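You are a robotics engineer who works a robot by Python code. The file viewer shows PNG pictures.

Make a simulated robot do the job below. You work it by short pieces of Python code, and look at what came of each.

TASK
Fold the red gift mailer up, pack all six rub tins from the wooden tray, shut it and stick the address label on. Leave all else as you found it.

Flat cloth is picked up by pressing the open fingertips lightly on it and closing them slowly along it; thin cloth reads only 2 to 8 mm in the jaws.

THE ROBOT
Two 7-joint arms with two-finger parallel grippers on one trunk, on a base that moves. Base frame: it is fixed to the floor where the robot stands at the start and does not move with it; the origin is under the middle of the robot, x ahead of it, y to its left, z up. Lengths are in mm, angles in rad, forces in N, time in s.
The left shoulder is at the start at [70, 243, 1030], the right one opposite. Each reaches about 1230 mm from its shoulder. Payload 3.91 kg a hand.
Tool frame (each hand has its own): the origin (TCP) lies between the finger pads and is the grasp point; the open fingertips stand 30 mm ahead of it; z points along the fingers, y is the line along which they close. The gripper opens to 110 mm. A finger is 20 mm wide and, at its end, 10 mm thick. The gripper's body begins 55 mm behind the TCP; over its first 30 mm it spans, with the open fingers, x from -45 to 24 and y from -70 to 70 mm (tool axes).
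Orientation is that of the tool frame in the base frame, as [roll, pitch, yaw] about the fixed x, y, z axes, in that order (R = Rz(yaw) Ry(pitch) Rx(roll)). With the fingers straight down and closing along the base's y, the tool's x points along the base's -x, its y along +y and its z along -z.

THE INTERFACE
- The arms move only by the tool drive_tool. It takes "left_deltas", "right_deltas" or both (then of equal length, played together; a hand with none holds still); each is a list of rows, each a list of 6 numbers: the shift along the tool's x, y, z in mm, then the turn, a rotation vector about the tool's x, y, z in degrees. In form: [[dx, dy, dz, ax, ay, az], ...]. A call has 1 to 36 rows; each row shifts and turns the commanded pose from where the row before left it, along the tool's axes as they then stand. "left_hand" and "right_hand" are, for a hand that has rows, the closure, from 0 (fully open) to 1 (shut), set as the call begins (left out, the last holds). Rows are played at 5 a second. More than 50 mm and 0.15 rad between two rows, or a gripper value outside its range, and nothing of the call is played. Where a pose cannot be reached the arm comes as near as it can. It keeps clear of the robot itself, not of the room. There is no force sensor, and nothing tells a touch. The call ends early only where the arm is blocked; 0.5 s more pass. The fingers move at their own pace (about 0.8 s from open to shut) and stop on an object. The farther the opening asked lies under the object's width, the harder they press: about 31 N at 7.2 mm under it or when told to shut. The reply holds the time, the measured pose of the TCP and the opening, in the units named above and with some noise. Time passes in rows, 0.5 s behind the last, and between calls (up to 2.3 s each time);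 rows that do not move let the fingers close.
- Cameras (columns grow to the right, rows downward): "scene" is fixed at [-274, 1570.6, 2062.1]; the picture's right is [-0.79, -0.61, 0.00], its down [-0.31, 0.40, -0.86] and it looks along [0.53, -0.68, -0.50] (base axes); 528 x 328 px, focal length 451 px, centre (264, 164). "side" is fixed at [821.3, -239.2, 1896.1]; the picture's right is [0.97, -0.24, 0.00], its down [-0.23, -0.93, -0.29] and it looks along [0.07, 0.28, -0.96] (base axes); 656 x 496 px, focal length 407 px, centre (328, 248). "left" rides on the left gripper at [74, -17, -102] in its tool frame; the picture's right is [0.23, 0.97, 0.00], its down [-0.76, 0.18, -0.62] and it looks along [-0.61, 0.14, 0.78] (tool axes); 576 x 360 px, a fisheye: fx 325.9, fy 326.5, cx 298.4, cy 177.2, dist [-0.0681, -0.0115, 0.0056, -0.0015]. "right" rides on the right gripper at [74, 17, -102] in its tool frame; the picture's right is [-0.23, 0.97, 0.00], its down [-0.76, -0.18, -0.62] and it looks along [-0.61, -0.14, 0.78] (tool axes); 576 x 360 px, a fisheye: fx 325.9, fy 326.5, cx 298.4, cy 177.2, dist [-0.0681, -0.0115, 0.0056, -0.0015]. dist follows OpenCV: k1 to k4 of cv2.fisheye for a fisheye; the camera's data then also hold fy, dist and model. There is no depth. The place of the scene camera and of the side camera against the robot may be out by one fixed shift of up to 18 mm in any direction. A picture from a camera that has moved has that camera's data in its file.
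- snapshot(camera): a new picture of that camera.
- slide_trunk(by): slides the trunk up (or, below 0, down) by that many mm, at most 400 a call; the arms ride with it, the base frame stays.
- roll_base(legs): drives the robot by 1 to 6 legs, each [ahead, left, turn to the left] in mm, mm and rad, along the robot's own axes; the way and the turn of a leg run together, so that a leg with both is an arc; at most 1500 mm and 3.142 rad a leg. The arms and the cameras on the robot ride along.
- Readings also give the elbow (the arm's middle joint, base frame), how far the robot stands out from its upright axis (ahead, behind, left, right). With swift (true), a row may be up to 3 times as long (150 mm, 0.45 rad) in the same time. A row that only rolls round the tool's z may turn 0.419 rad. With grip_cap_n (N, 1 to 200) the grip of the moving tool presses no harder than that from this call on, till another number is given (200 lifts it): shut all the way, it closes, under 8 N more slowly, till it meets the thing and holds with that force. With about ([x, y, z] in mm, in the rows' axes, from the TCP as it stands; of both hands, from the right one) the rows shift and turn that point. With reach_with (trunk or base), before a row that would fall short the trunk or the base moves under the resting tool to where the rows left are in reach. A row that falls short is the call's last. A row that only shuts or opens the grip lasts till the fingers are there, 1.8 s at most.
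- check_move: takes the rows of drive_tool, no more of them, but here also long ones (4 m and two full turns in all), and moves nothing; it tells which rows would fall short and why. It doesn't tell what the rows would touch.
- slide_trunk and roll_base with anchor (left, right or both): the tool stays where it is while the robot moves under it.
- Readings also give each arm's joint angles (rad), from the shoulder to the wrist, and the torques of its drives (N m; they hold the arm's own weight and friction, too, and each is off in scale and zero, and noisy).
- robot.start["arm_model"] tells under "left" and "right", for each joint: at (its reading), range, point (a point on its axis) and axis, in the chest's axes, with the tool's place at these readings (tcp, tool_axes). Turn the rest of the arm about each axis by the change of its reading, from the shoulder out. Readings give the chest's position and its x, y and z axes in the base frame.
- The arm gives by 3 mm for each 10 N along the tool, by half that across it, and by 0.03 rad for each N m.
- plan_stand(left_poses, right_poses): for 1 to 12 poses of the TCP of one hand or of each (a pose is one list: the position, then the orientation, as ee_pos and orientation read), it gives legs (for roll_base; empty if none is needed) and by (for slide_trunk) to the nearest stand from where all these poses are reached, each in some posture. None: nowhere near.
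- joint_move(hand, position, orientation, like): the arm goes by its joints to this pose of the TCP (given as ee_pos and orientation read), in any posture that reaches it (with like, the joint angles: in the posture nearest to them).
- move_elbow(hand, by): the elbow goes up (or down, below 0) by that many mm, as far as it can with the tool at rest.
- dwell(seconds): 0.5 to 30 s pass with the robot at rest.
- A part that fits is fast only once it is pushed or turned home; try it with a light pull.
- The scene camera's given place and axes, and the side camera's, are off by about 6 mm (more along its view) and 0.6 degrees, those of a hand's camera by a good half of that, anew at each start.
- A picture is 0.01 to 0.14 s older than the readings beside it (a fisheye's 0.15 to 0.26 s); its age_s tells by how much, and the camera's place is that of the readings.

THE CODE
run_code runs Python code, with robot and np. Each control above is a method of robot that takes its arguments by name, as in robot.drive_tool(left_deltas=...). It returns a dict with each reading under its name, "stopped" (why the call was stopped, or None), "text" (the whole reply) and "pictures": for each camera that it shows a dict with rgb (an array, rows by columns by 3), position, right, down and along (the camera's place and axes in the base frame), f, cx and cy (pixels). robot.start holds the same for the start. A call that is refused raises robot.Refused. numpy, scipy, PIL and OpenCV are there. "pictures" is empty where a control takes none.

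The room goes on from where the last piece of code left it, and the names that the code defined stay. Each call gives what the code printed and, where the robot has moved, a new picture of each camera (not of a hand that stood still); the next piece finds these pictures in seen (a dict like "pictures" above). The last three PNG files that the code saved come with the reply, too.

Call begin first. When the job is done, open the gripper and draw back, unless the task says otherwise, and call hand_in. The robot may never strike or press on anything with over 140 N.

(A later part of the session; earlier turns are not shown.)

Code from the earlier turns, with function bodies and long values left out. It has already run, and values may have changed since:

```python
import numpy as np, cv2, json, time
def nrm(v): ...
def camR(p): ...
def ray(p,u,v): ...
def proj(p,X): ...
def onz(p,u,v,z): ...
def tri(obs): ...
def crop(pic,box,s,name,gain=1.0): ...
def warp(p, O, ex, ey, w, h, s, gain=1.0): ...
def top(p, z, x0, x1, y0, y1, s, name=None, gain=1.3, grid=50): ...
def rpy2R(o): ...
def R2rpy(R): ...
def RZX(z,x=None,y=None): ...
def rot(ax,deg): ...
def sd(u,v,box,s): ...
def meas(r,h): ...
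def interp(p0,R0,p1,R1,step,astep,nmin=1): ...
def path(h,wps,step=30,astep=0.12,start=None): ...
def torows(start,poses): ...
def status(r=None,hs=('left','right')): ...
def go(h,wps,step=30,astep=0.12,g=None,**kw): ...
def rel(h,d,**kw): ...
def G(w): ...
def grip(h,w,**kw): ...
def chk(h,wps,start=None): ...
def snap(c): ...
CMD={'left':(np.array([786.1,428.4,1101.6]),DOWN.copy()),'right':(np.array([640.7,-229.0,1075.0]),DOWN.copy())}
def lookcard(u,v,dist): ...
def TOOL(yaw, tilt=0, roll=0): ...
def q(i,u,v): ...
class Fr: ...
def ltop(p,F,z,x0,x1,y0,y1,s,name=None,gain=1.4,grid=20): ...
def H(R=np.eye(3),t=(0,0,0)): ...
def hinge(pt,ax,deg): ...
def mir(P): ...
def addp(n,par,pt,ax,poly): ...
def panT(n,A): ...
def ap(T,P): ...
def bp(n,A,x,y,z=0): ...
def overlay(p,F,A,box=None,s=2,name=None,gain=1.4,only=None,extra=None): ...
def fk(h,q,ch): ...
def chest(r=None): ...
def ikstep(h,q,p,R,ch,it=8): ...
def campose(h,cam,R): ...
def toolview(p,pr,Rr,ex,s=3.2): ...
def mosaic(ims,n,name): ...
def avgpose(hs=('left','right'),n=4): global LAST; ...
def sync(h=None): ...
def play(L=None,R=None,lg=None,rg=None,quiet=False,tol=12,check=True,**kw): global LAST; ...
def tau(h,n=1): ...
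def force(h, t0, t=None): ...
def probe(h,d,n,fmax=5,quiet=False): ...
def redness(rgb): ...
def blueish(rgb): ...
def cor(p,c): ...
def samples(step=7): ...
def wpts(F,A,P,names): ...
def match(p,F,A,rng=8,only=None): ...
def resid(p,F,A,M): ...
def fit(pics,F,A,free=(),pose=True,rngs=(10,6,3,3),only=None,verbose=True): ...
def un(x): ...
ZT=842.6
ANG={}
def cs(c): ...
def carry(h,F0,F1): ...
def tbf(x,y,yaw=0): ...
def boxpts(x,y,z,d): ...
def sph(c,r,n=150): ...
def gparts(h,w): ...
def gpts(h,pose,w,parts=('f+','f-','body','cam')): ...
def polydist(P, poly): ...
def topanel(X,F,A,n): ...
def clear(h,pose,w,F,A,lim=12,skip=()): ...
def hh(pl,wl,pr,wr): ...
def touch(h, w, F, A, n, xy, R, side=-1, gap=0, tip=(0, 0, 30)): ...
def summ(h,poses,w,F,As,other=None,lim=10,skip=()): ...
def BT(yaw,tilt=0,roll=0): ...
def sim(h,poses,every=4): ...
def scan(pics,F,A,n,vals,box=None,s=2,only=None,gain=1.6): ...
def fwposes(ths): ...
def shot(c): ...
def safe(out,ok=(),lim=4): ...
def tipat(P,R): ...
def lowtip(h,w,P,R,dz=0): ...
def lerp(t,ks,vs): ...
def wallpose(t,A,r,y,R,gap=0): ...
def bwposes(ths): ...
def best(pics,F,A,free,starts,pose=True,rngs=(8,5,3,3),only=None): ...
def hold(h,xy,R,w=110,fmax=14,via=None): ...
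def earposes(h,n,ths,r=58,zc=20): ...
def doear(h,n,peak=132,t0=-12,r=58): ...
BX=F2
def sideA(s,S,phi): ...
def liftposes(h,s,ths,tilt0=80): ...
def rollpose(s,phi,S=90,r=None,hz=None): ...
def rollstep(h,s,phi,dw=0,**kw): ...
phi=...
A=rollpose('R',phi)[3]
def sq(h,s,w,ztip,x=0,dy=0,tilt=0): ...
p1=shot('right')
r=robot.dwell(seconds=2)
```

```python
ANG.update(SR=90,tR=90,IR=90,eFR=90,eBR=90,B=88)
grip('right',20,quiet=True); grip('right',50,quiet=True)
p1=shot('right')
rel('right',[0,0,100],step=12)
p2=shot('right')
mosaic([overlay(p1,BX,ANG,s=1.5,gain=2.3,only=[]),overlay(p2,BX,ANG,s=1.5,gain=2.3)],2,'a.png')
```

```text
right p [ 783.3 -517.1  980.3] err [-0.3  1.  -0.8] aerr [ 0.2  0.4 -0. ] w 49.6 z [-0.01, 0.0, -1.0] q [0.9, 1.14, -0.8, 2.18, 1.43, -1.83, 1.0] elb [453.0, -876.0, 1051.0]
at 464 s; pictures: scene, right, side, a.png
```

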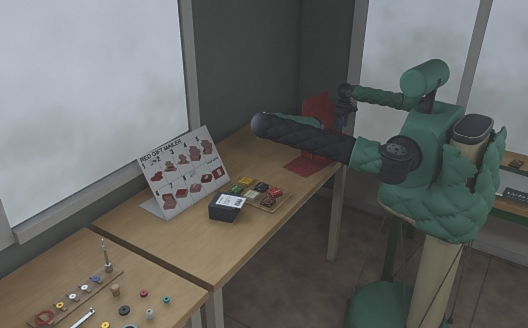

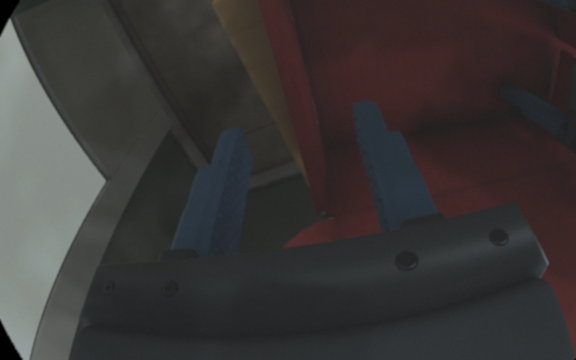

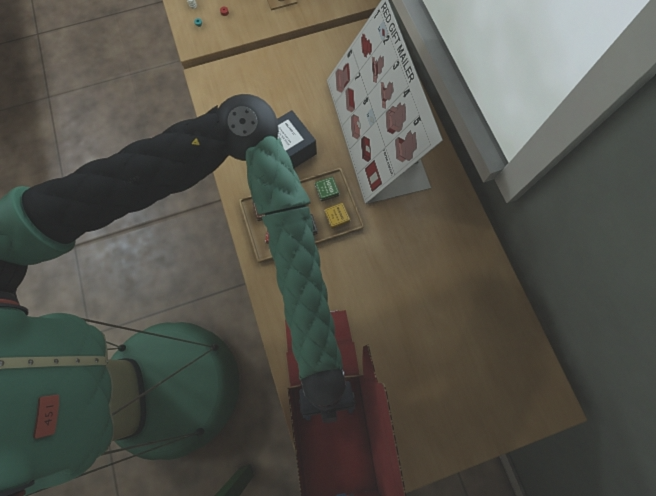

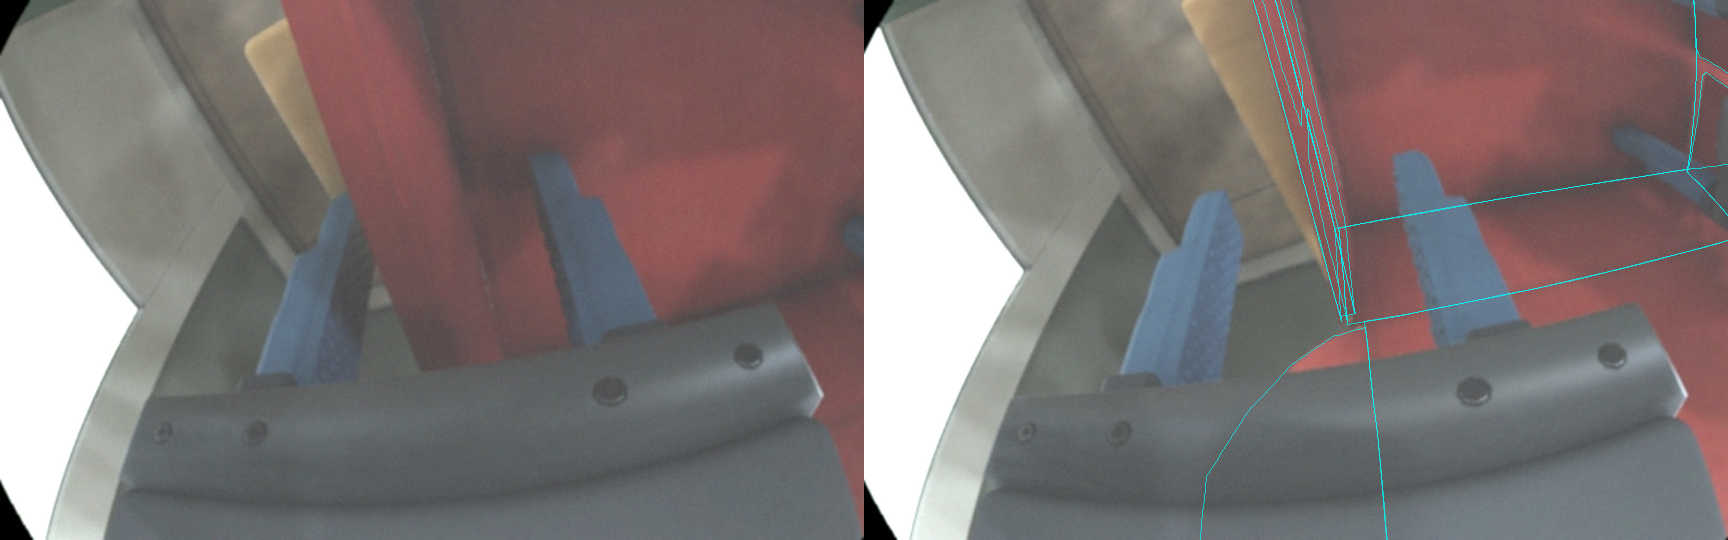

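```python
rel('left',[0,0,120],step=15,quiet=True)
go('left',[(np.array([800,30,1080.]),BT(-90,20))],quiet=True)
F2,A=best([shot('side'),shot('left'),shot('scene')],BX,ANG,['B','F'],[{'B':b} for b in (86,90)],rngs=(6,4,3)); BX=F2
go('right',[sq('right','R',10,100)],g=G(40),quiet=True)
go('right',[sq('right','R',10,35)],step=12,quiet=True)
grip('right',0,grip_cap_n=20)
F1=tbf(128,255,28)
go('right',[carry('right',BX,F1)],step=8,astep=0.03)
F2,A=best([shot('side'),shot('left'),shot('scene')],F1,ANG,['B','F'],[{'B':b} for b in (86,90)],rngs=(8,4,3))
print(F1.o,F1.yaw)
overlay(shot('side'),F2,A,(220,260,480,496),4,'b.png');
```

```text
best 209 [ 795.8 -390.7   -5.2] {'B': 87.0, 'F': 90.3} [np.int64(209), np.int64(208)]
right p [ 785.4 -517.   907.8] err [ 1.  -0.3  0.2] aerr [0.3 0.2 0.2] w 9.2 z [-0.0, 0.0, -1.0] q [0.8, 1.15, -0.84, 2.16, 1.33, -1.73, 0.97] elb [435.0, -874.0, 1028.0]
right p [ 892.3 -396.6  907.8] err [1.7 1.7 0.2] aerr [-0.1  0.3  0. ] w 9.2 z [-0.01, -0.0, -1.0] q [1.03, 0.85, -1.04, 1.95, 1.28, -1.78, 0.39] elb [577.0, -781.0, 1008.0]
best 262 [ 821.3 -290.6   33.1] {'B': 86.8, 'F': 90.8} [np.int64(262), np.int64(221)]
[ 821.4 -292.4  842.6] 33.2
at 481 s; pictures: scene, right, left, side, b.png
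```

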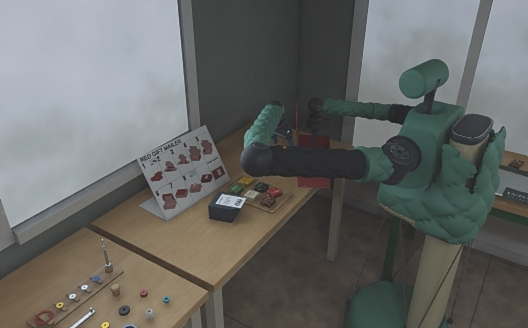

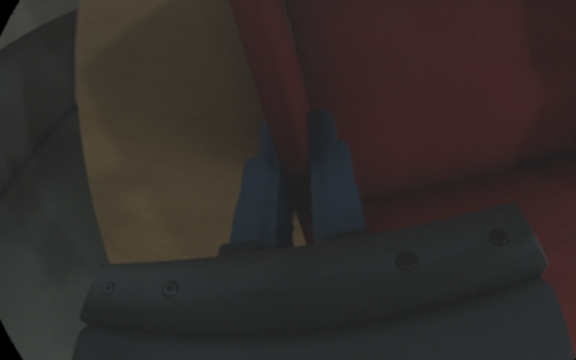

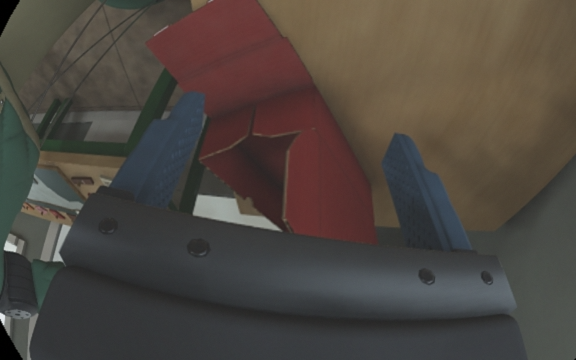

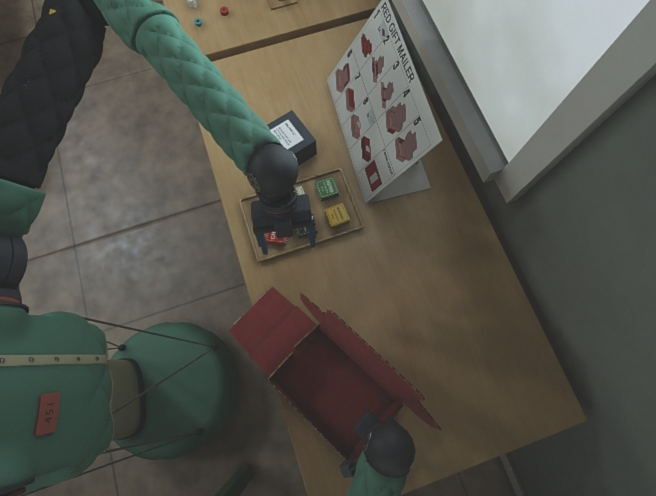

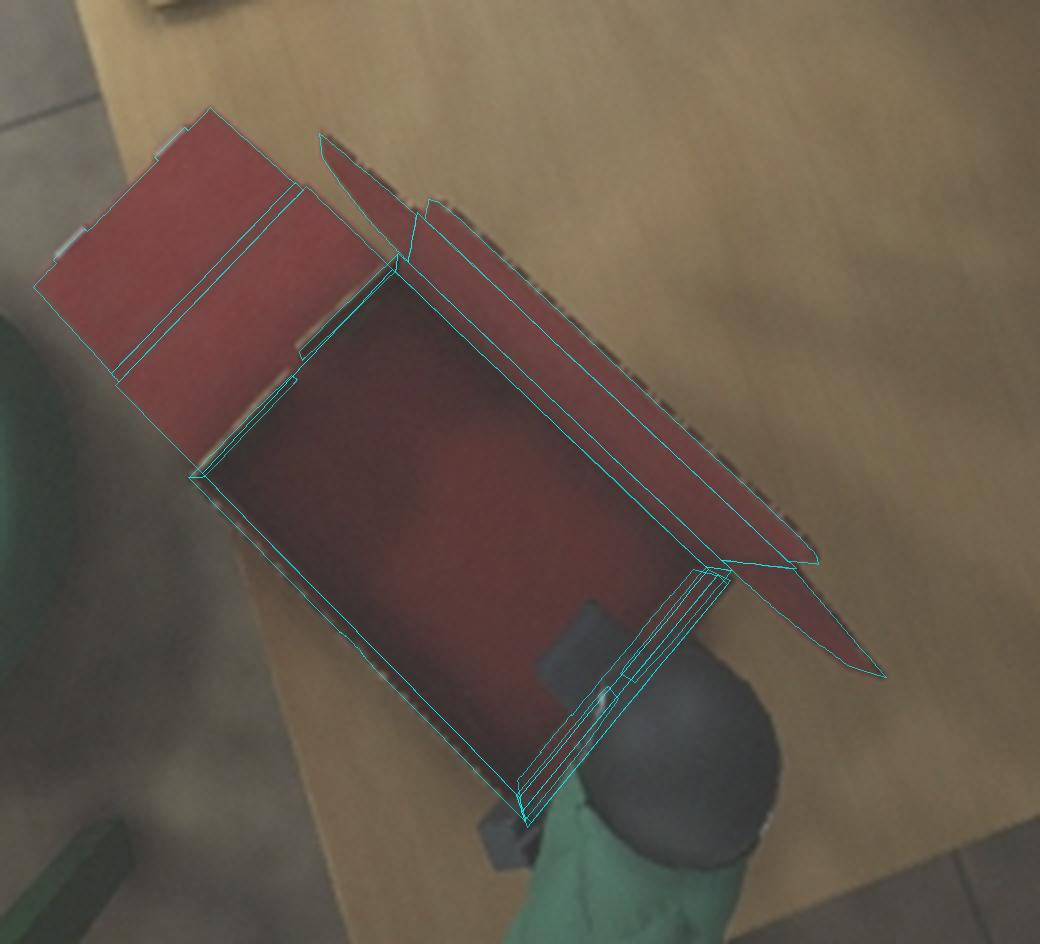

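```python
BX=F2; ANG.update(B=86.8,F=90.5)
grip('right',40,grip_cap_n=200,quiet=True)
rel('right',[0,0,100],step=15,quiet=True)
go('right',[(BX.w(-40,-150,190),BT(45,0))],quiet=True)
LAST=robot.roll_base(legs=[[-100,0,0]]); print(LAST['text'][-260:]); sync()
F2,A=best([shot('side'),shot('left'),shot('right'),shot('scene')],BX,ANG,['B','F'],[{'B':b} for b in (86,)],rngs=(6,4,3)); BX=F2
hold('right',(0,-50),BT(90,12),w=90,fmax=18)
status()
def liftposes(h,s,ths,tilt0=80):
    sy=1 if s=='L' else -1
    As=[sideA(s,t,lerp(t,[0,30,70],[0,8,4])) for t in ths]; out=[]
    for t,A in zip(ths,As):
        r=lerp(t,[0,45,72],[105,100,58])
        out.append(touch(h,0,BX,A,('I' if r>80 else 'S')+s,(lerp(t,[0,25,80],[-50,-50,-10]),sy*(130+r)),BT(-sy*90,lerp(t,[0,40,90],[tilt0,tilt0,68]),-sy*90)))
    return out,As
poses,As=liftposes('left','L',np.arange(0,89,4.))
summ('left',poses,0,BX,As,(CMD['right'],90))
pre=(poses[0][0]+BX.d(0,75,-8),poses[0][1])
wps=[(pre[0]+[30,0,150],BT(-90,45,-90)),(pre[0]+[0,0,50],BT(-90,68,-90)),pre,(poses[0][0]+[0,0,-6],poses[0][1])]
summ('left',path('left',wps,10),0,BX,ANG); chk('left',wps+poses[4::6]); sim('left',path('left',wps)+poses,4);
```

```text
5, 1101.9]
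trunk travel left (down, up): [-630.0, 310.0]
robot x, y, heading: [68.7, -150.2, 0.0]
stands out: [762.0, 270.0, 764.0, 763.0]
chest position: [79.8, -152.3, 1184.8]
chest axes: [[1.0, 0.0014, -0.008], [-0.0014, 1.0, 0.0001], [0.008, -0.0001, 1.0]]
best 265 [ 820.3 -290.8   33. ] {'B': 86.7, 'F': 90.1} [np.int64(265)]
right {'hands': (322.2, 8), 'f+:base': (5.0, 16), 'f+:table': (8.0, 16), 'f-:base': (5.0, 16), 'f-:table': (8.0, 16)}
hold [ 851.  -337.9  867. ] [-2.2 -3.  18.2]
left p [ 700.6   32.1 1079.8] err [-0.2  0.4 -1.2] aerr [-0.1  0.  -0.1] w 90.1 z [-0.03, -0.34, -0.94] q [1.95, 1.0, -1.85, 2.15, 1.95, -1.2, -0.58] elb [445.0, 525.0, 1294.0]
right p [ 850.4 -339.   874.1] err [-0.6 -1.1  7.1] aerr [0.1 0.1 0. ] w 89.6 z [-0.12, 0.18, -0.98] q [1.13, 0.75, -1.18, 1.73, 1.46, -1.62, -1.24] elb [526.0, -739.0, 1018.0]
left {'f-:IL': (0.0, 0), 'hands': (161.0, 22), 'f+:IL': (3.8, 15), 'f+:tL': (0.0, 15), 'f-:tL': (0.0, 15), 'f+:SL': (0.0, 15), 'f-:SL': (0.0, 16), 'f+:eBL': (9.5, 22), 'f-:eFL': (6.3, 22), 'f-:eBL': (9.0, 22)}
left {'f-:IL': (5.8, 42)}
left every row is in reach
0 [1.93, 1.0, -1.86, 2.14, 1.96, -1.16, -0.5] 0 0 elb [ 446.  527. 1288.] wr [ 703.   99. 1251.]
4 [1.9, 1.04, -1.9, 2.19, 1.96, -0.99, -0.08] 0 0 elb [ 433.  539. 1273.] wr [ 682.  109. 1215.]
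8 [1.89, 1.07, -1.96, 2.26, 1.87, -0.8, 0.4] 0 0 elb [ 420.  549. 1263.] wr [ 651.  113. 1178.]
12 [1.89, 1.08, -2.04, 2.34, 1.61, -0.62, 1.03] 0 0 elb [ 414.  553. 1259.] wr [ 612.  108. 1143.]
16 [1.81, 1.08, -2.03, 2.42, 1.16, -0.59, 1.85] 0 0 elb [ 420.  552. 1236.] wr [ 570.   92. 1111.]
20 [1.44, 1.14, -1.89, 2.47, 0.5, -0.5, 2.42] 0 0 elb [ 394.  568. 1141.] wr [ 522.  100. 1018.]
24 [0.4, 1.1, -1.11, 2.31, -0.48, -0.15, 2.88] 0 0 elb [261. 558. 939.] wr [492. 124. 846.]
28 [0.63, 0.98, -1.3, 2.26, -0.37, -0.26, 2.82] 0 0 elb [345. 520. 923.] wr [532.  61. 854.]
32 [0.75, 1.0, -1.35, 2.32, -0.27, -0.31, 2.81] 0 0 elb [365. 527. 955.] wr [533.  59. 899.]
36 [0.84, 1.0, -1.39, 2.33, -0.2, -0.34, 2.79] 0 0 elb [387. 525. 974.] wr [544.  52. 928.]
40 [0.98, 0.97, -1.47, 2.32, -0.08, -0.37, 2.76] 0 0 elb [ 421.  517. 1002.] wr [566.  40. 954.]
44 [1.11, 0.91, -1.56, 2.26, 0.05, -0.41, 2.72] 0 0 elb [ 465.  494. 1024.] wr [596.  15. 963.]
48 [1.21, 0.87, -1.64, 2.22, 0.16, -0.43, 2.68] 0 0 elb [ 493.  480. 1051.] wr [618.   2. 972.]
50 [1.27, 0.85, -1.68, 2.21, 0.22, -0.46, 2.67] 0 0 elb [ 508.  471. 1065.] wr [625.  -8. 981.]
at 500 s; pictures: scene, right, left, side
```

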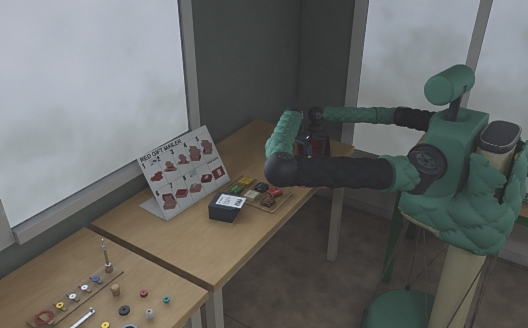

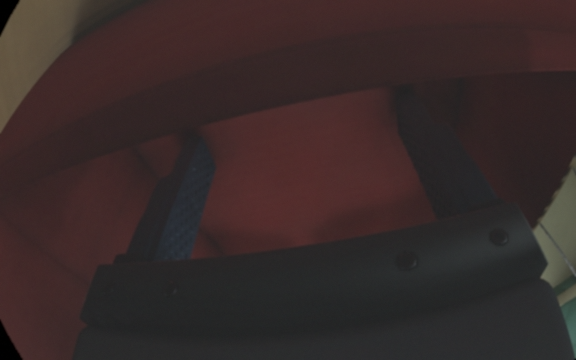

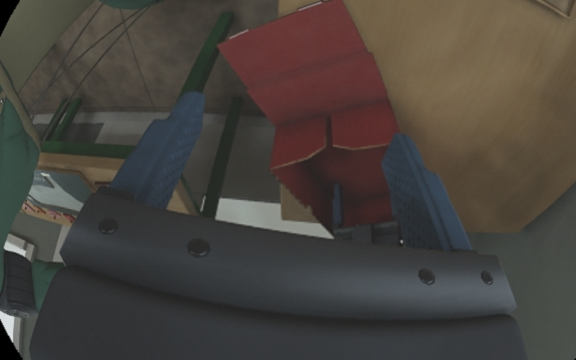

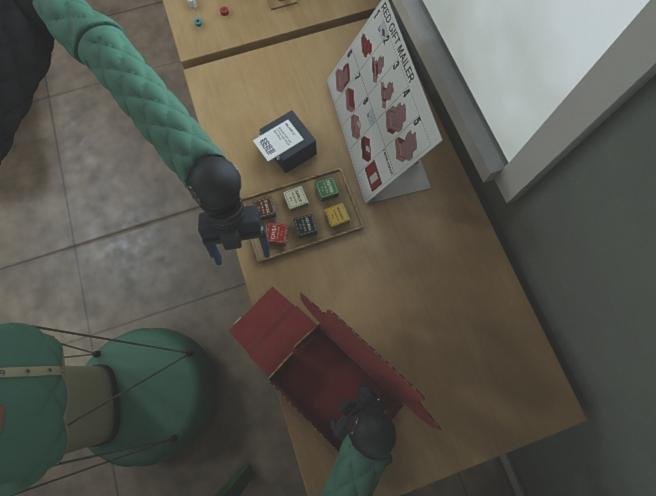

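```python
go('left',wps[:2],g=1); go('left',wps[2:3],step=15)
p0=shot('left')
go('left',wps[3:],step=15)
go('left',poses[:12],step=8)
p1=shot('left')
mosaic([overlay(p0,BX,ANG,s=1.5,gain=2),overlay(p1,BX,As[11],s=1.5,gain=2)],2,'a.png')
overlay(shot('side'),BX,As[11],(220,260,480,496),3,'b.png');
```

```text
left p [593.7 -34.8 864.2] err [ 0.3 -1.5  0.8] aerr [-0.   0.1  0.1] w 0.0 z [0.51, -0.78, -0.38] q [1.01, 1.18, -1.64, 2.44, -0.04, -0.37, 2.68] elb [343.0, 576.0, 1056.0]
left p [592.8 -34.7 814.7] err [-0.6 -1.4  1.3] aerr [-0.  -0.1 -0.2] w 0.0 z [0.53, -0.83, -0.17] q [0.44, 1.12, -1.16, 2.33, -0.62, -0.17, 3.02] elb [268.0, 562.0, 950.0]
left p [634.5 -96.8 814.2] err [ 0.2 -0.6 -1.2] aerr [-0.  -0.1 -0.2] w 0.0 z [0.53, -0.83, -0.17] q [0.52, 0.96, -1.18, 2.26, -0.19, -0.24, 2.6] elb [321.0, 515.0, 896.0]
left p [ 661.7 -112.4  911.5] err [ 1.4 -1.6 -1.1] aerr [-0.1 -0.1  0.1] w 0.0 z [0.54, -0.82, -0.19] q [0.82, 0.97, -1.31, 2.34, 0.02, -0.37, 2.6] elb [391.0, 518.0, 965.0]
at 513 s; pictures: scene, left, side, a.png, b.png
```

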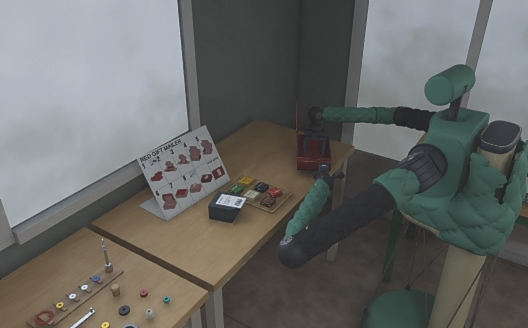

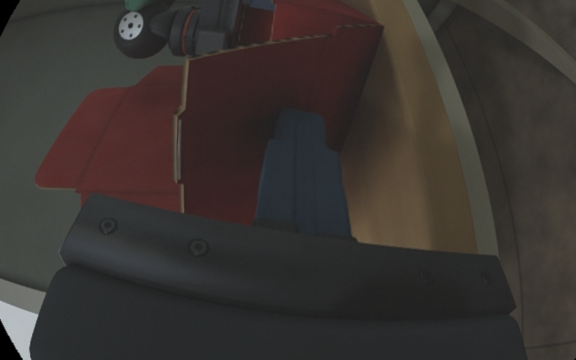

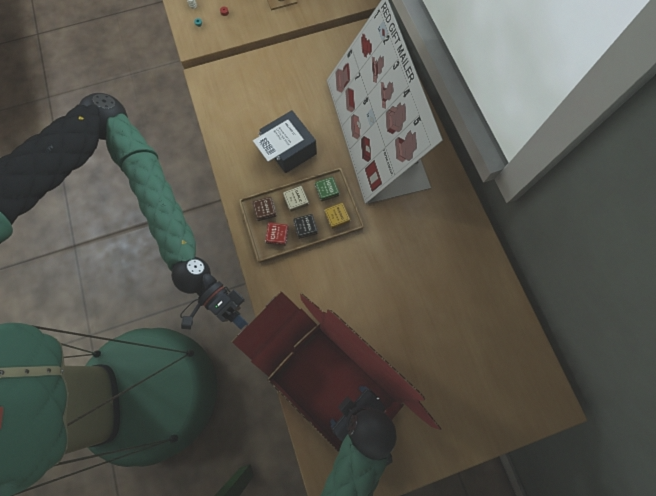

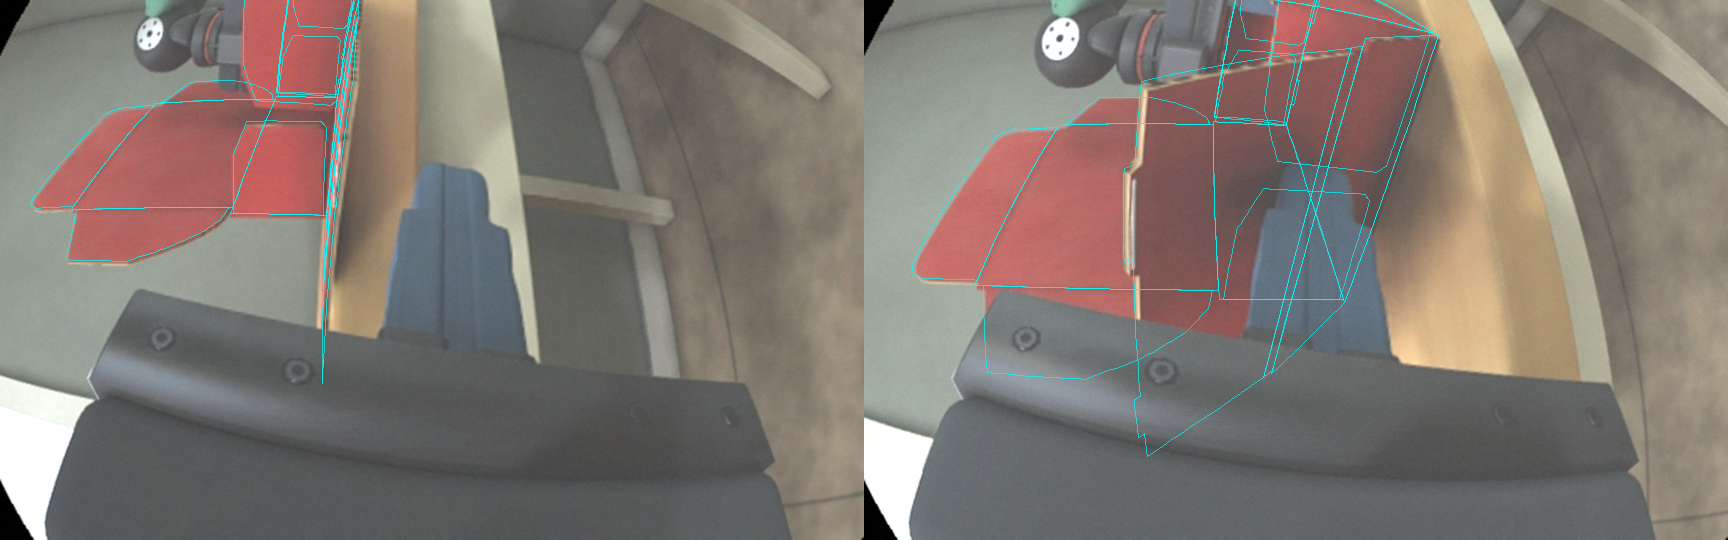

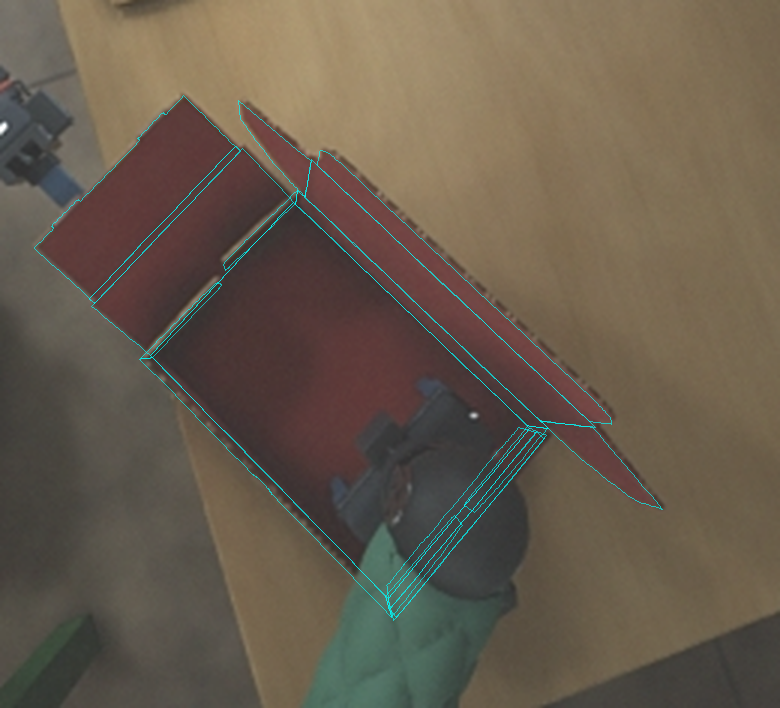

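```python
go('left',poses[12:],step=8)
for phi in range(20,181,20):
    ps,w,tilt,A=rollpose('L',phi); c=clear('left',ps,w,BX,A); print(phi,{k:v for k,v in c.items() if k[0]!='f' or 'table' in k},hh(ps,w,CMD['right'],90))
chk('left',[rollpose('L',phi)[0] for phi in range(20,181,20)])
ps,w,tilt,A=rollpose('L',20)
go('left',[(ps[0]+BX.d(0,28,-10),ps[1])],step=8,quiet=True)
grip('left',w,quiet=True)
for phi in range(20,81,10): rollstep('left','L',phi)
status()
A=rollpose('L',80)[3]
overlay(shot('left'),BX,A,s=2,gain=2,name='a.png')
overlay(shot('side'),BX,A,(220,260,480,496),3.5,'b.png');
```

```text
left p [ 720.4 -156.5  909.4] err [-0.6 -0.3 -1.9] aerr [-0.  -0.1  0.3] w 0.0 z [0.51, -0.78, -0.37] q [1.13, 0.85, -1.52, 2.23, 0.32, -0.5, 2.49] elb [488.0, 471.0, 1022.0]
20 {} 142.9
40 {} 124.4
60 {} 108.3
80 {} 97.2
100 {} 94.8
120 {} 101.7
140 {} 112.8
160 {} 102.8
180 {} 97.1
left every row is in reach
left p [ 750.7 -184.8  925.8] err [-0.1 -1.   1.4] aerr [-0.4 -0.   0.1] w 76.6 z [0.4, -0.62, -0.68] q [1.51, 0.71, -1.78, 2.14, 0.84, -0.69, 2.34] elb [575.0, 415.0, 1153.0]
right p [ 852.2 -338.5  874. ] err [ 1.2 -0.6  7. ] aerr [ 0.  0. -0.] w 89.6 z [-0.11, 0.17, -0.98] q [1.12, 0.75, -1.19, 1.73, 1.46, -1.61, -1.24] elb [529.0, -738.0, 1021.0]
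at 528 s; pictures: scene, left, side, a.png, b.png
```

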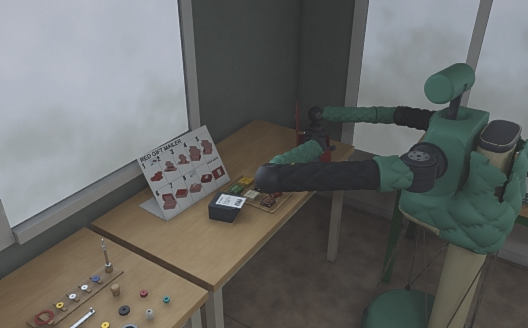

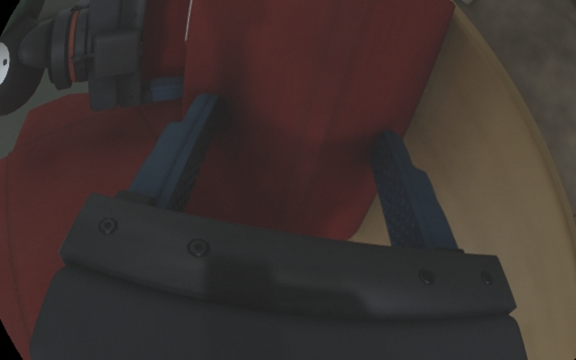

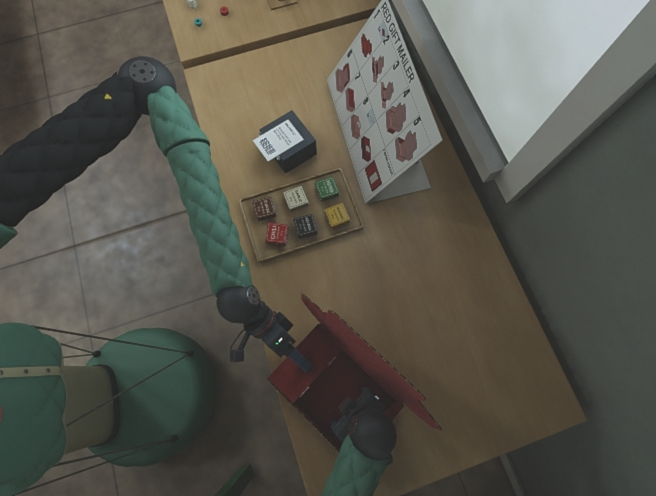

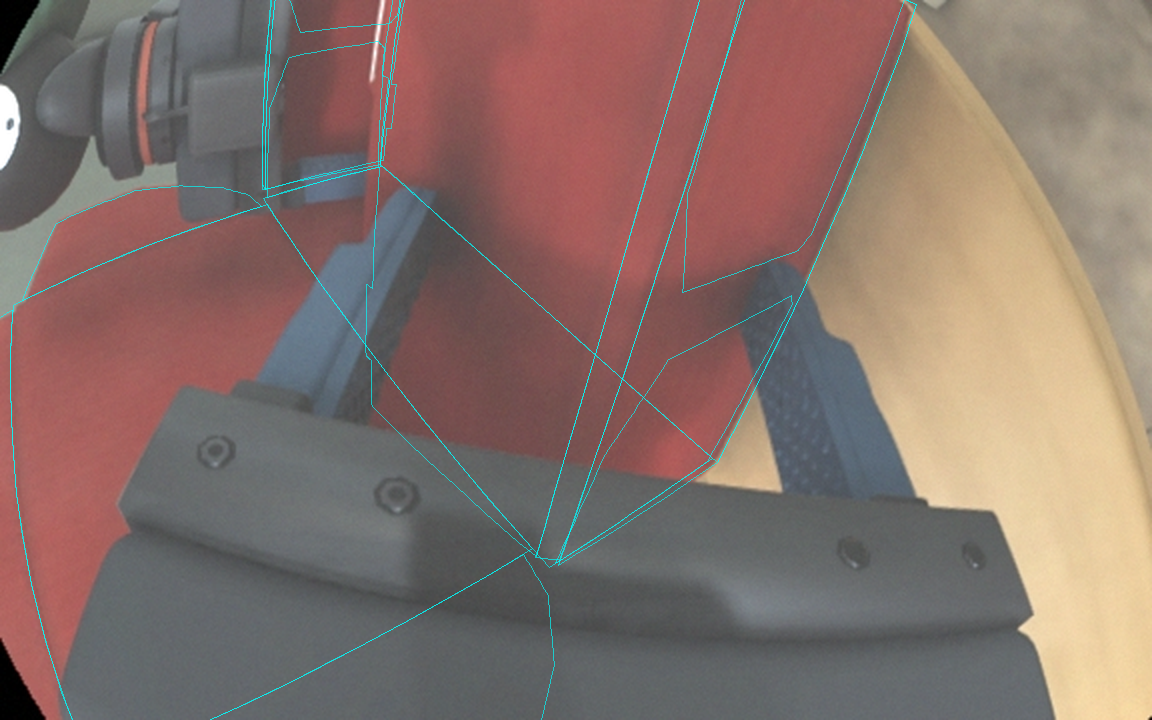

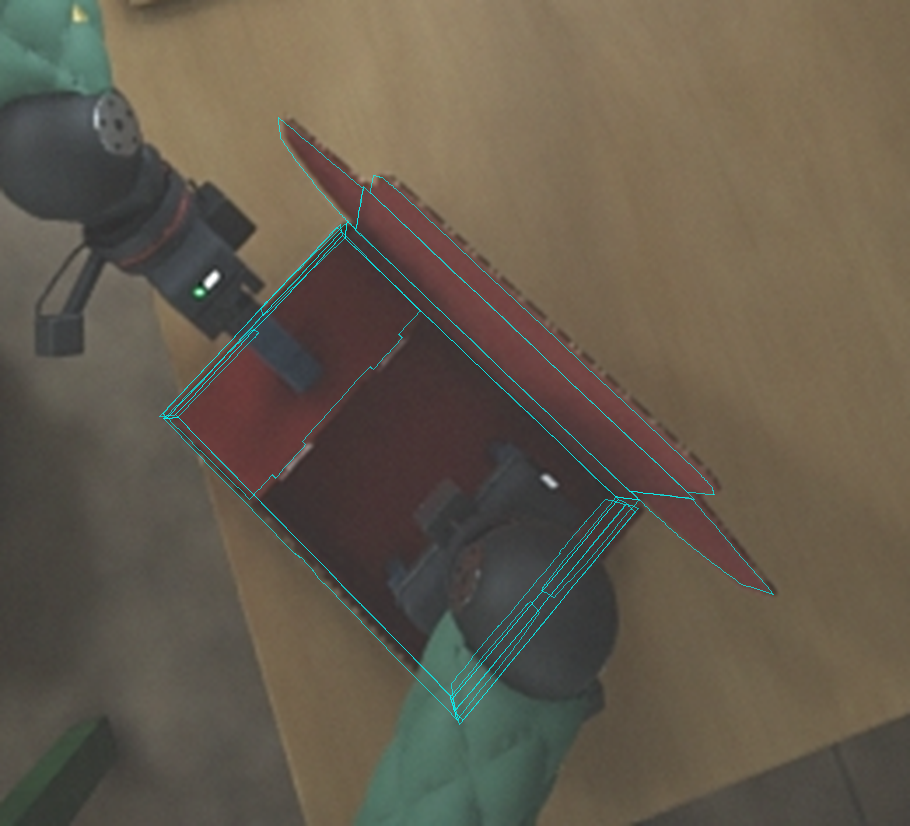

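```python
for phi in range(88,151,9):
    r=rollstep('left','L',phi); print(phi,round(rollpose('L',phi)[1],1),r['left_width'],meas(r,'left')[0]-CMD['left'][0])
go('left',[sq('left','L',37,24)],step=4,g=G(37))
go('left',[sq('left','L',37,6)],step=4)
for w,wc,z in ((30,28,6.5),(23,17,7.5),(17,0,9),(11,0,10.5)):
    r=go('left',[sq('left','L',w,z)],step=2,g=G(wc),quiet=True); print(w,r['left_width'],meas(r,'left')[0]-CMD['left'][0])
    if r['left_width']<11: break
status()
A=rollpose('L',180)[3]
overlay(shot('left'),BX,A,s=2,gain=2,name='a.png');
```

```text
88 73.0 73.1 [-0.  -1.3  1.3]
97 68.7 72.0 [ 1.5 -2.   0.1]
106 63.8 64.1 [ 0.7 -2.1  1.4]
115 58.5 58.4 [ 0.3 -2.4 -0.9]
124 52.7 52.6 [ 1.2 -3.4 -0.1]
133 46.6 45.1 [ 0.7 -2.2  0.2]
142 40.2 40.5 [-0.1 -2.8  0.7]
left p [ 759.  -198.1  897. ] err [ 0.2 -2.1  0.4] aerr [-0.1 -0.1  0. ] w 36.8 z [0.0, -0.0, -1.0] q [1.7, 0.4, -1.93, 1.87, 1.59, -1.24, 2.02] elb [649.0, 269.0, 1254.0]
left p [ 757.8 -198.8  878.2] err [-1.  -2.8 -0.4] aerr [-0.1 -0.1  0. ] w 37.1 z [0.0, -0.0, -1.0] q [1.68, 0.39, -1.94, 1.86, 1.57, -1.23, 2.02] elb [650.0, 267.0, 1242.0]
30 30.5 [ 1.8 -2.3  0.4]
23 23.1 [ 0.4 -2.5 -0.4]
17 8.8 [-0.9 -1.3  0.7]
left p [ 752.4 -188.9  882.3] err [-0.9 -1.3  0.7] aerr [0.1 0.  0.1] w 8.8 z [-0.0, 0.0, -1.0] q [1.71, 0.41, -1.95, 1.88, 1.59, -1.23, 2.03] elb [648.0, 275.0, 1246.0]
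right p [ 851.5 -341.7  875.3] err [ 0.5 -3.8  8.3] aerr [-0.1 -0.  -0.1] w 89.6 z [-0.11, 0.17, -0.98] q [1.13, 0.75, -1.19, 1.73, 1.45, -1.61, -1.23] elb [526.0, -738.0, 1025.0]
at 542 s; pictures: scene, left, side, a.png
```

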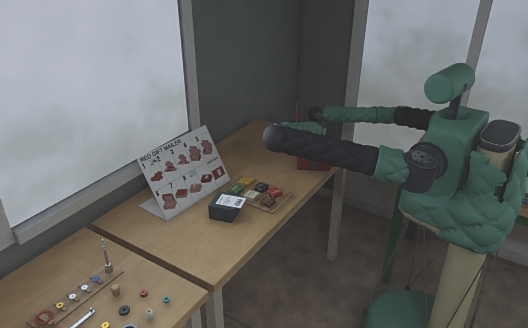

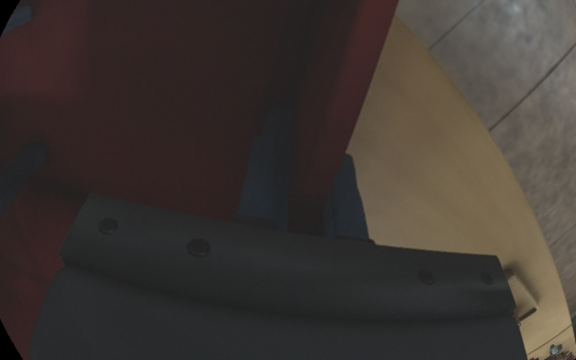

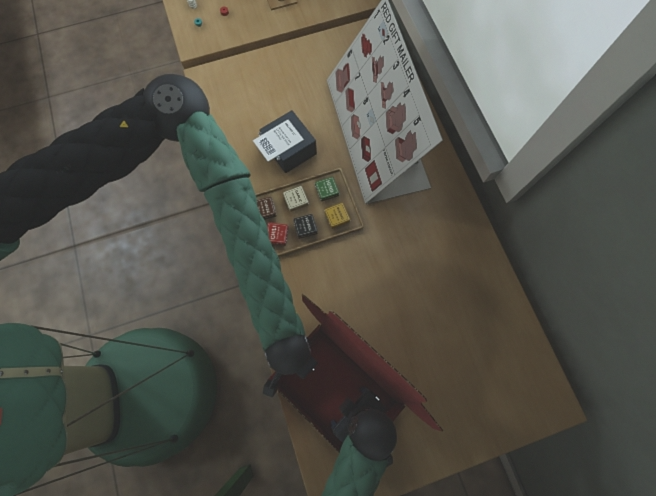

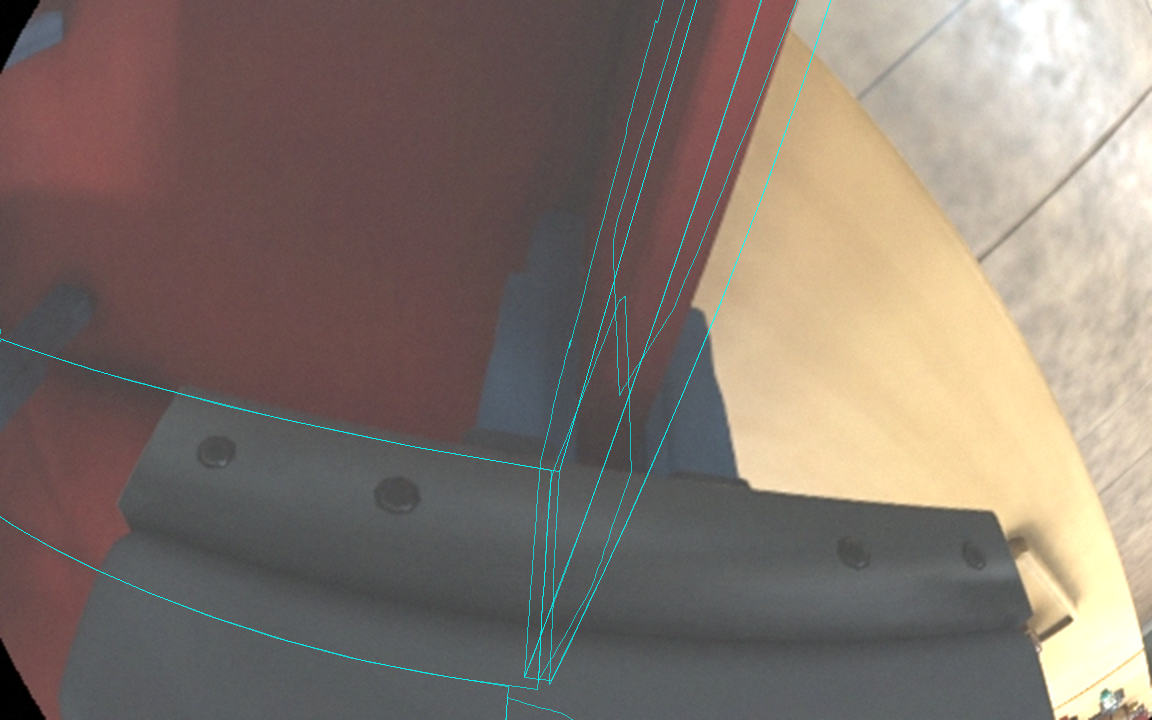

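```python
ANG.update(SL=90,tL=90,IL=90,eFL=90,eBL=90,B=88)
go('left',[sq('left','L',10,14,dy=-2)],g=G(24),quiet=True); grip('left',45,quiet=True)
p1=shot('left')
rel('right',[0,0,130],step=15,quiet=True)
go('right',[(np.array([760,-480,1080.]),TOOL(40,0))],quiet=True)
go('left',[sq('left','L',10,35,dy=-2)],step=10,quiet=True)
F2,A=best([shot('side'),shot('right'),shot('scene')],BX,ANG,['B','F'],[{'B':b} for b in (88,)],rngs=(6,4,3)); BX=F2
overlay(p1,BX,ANG,s=2,gain=2.2,name='a.png',only=[])
overlay(shot('side'),BX,A,(220,260,480,496),3.5,'b.png');
```

```text
best 195 [ 823.7 -295.1   32.9] {'B': 86.7, 'F': 88.0} [np.int64(195)]
at 551 s; pictures: scene, right, left, side, a.png, b.png
```

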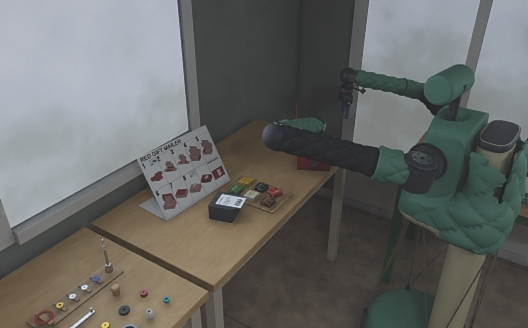

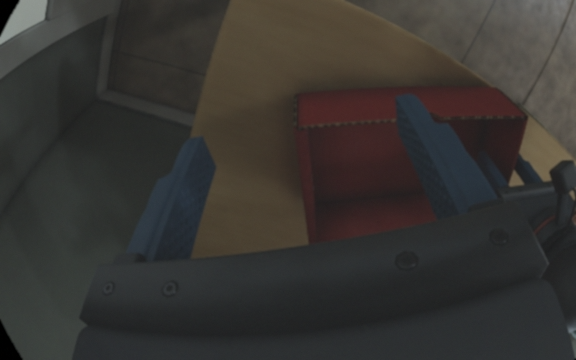

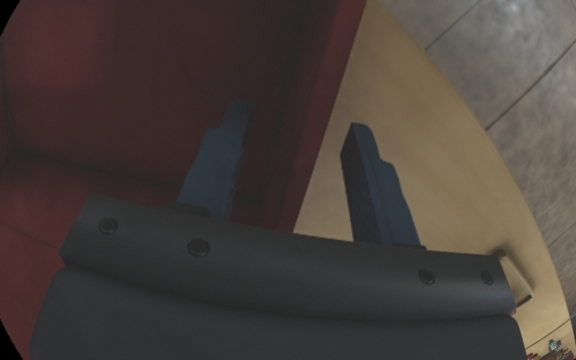

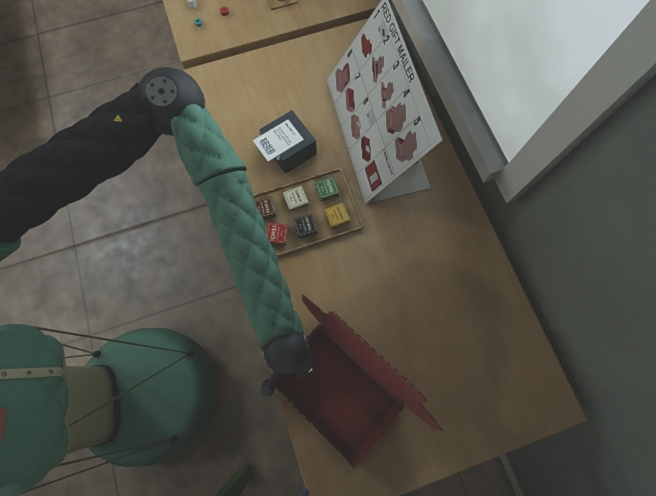

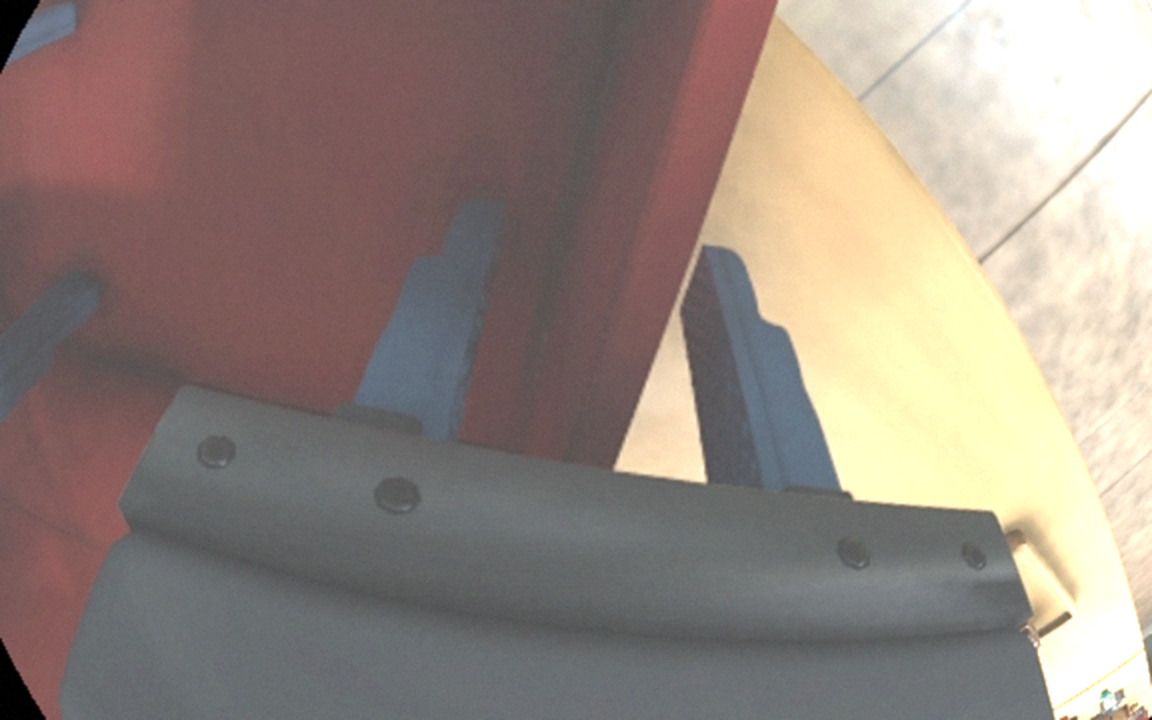

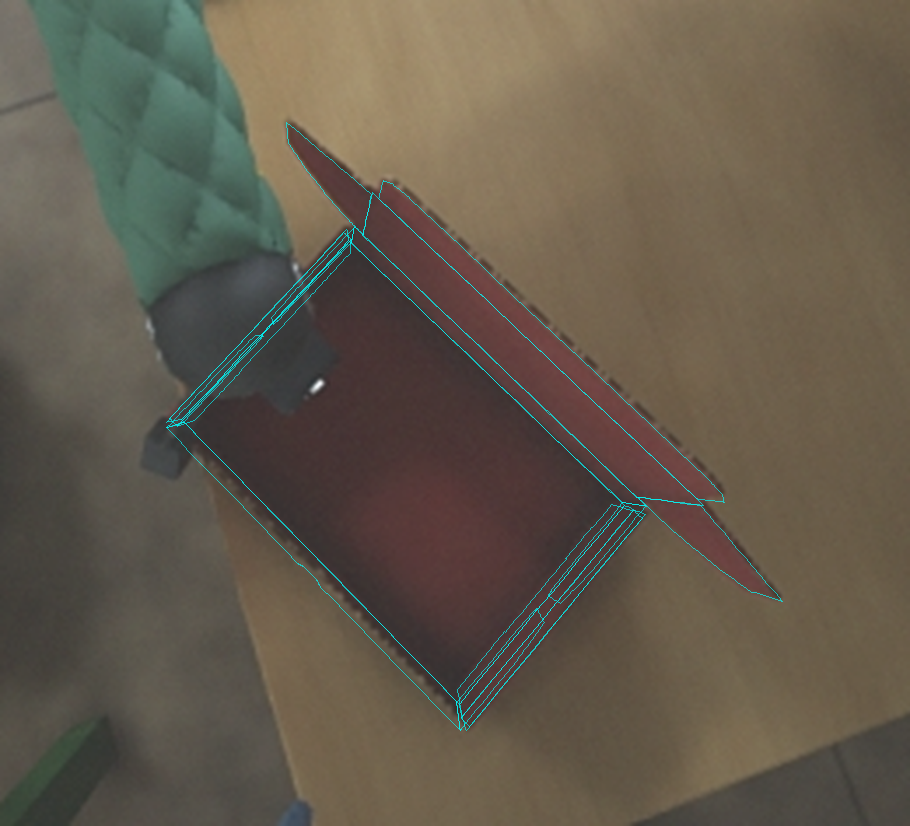

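```python
ANG.update(B=87,F=90)
go('left',[sq('left','L',10,35)],step=10,quiet=True)
grip('left',0,grip_cap_n=20)
F1=Fr(830,-190,0,ZT)
go('left',[carry('left',BX,F1)],step=8,astep=0.03)
grip('left',45,grip_cap_n=200,quiet=True)
rel('left',[0,0,110],step=15,quiet=True)
go('left',[(np.array([780,190,1030.]),TOOL(0,-15))],g=0)
T1=shot('left')
go('left',[(np.array([880,190,1010.]),TOOL(0,-15))])
T2=shot('left')
go('left',[(np.array([740,250,1060.]),TOOL(0,0))])
T3=shot('left')
ps_=shot('side')
BX,A=best([ps_,shot('right'),shot('scene')],F1,ANG,['B'],[{'B':b} for b in (87,)],rngs=(8,4,3))
mosaic([overlay(p,BX,ANG,s=1.5,only=[]) for p in (T1,T2)],2,'a.png')
overlay(ps_,BX,A,(240,260,460,496),3.5,'b.png');
```

```text
left p [ 754.4 -189.4  908. ] err [-0.6 -0.5  0.4] aerr [-0.   0.1  0.3] w 8.7 z [-0.0, -0.0, -1.0] q [1.74, 0.42, -1.92, 1.89, 1.62, -1.26, 2.02] elb [646.0, 280.0, 1253.0]
left p [830.4 -63.  907.6] err [0.4 0.5 0. ] aerr [-0.1  0.1  0.1] w 8.7 z [-0.0, -0.0, -1.0] q [1.74, 0.6, -1.93, 1.82, 1.64, -1.28, 1.19] elb [605.0, 367.0, 1245.0]
left p [ 780.5  190.9 1030. ] err [0.5 0.9 0. ] aerr [-0.1 -0.  -0.1] w 110.0 z [-0.26, -0.0, -0.97] q [1.89, 1.0, -1.91, 1.85, 1.9, -1.63, 0.81] elb [452.0, 528.0, 1272.0]
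left p [ 879.2  190.2 1010. ] err [-0.8  0.2  0. ] aerr [-0.   0.2 -0.1] w 110.0 z [-0.26, -0.0, -0.97] q [1.82, 0.86, -1.91, 1.59, 1.9, -1.62, 0.68] elb [515.0, 475.0, 1269.0]
left p [ 740.8  250.1 1060.1] err [0.8 0.1 0.1] aerr [-0.3  0.1 -0.2] w 110.0 z [-0.0, -0.0, -1.0] q [1.97, 1.2, -1.9, 2.03, 1.72, -1.54, 0.8] elb [356.0, 581.0, 1260.0]
best 453 [ 830.9 -193.6   -0.1] {'B': 86.8} [np.int64(453)]
at 569 s; pictures: scene, left, side, a.png, b.png
```

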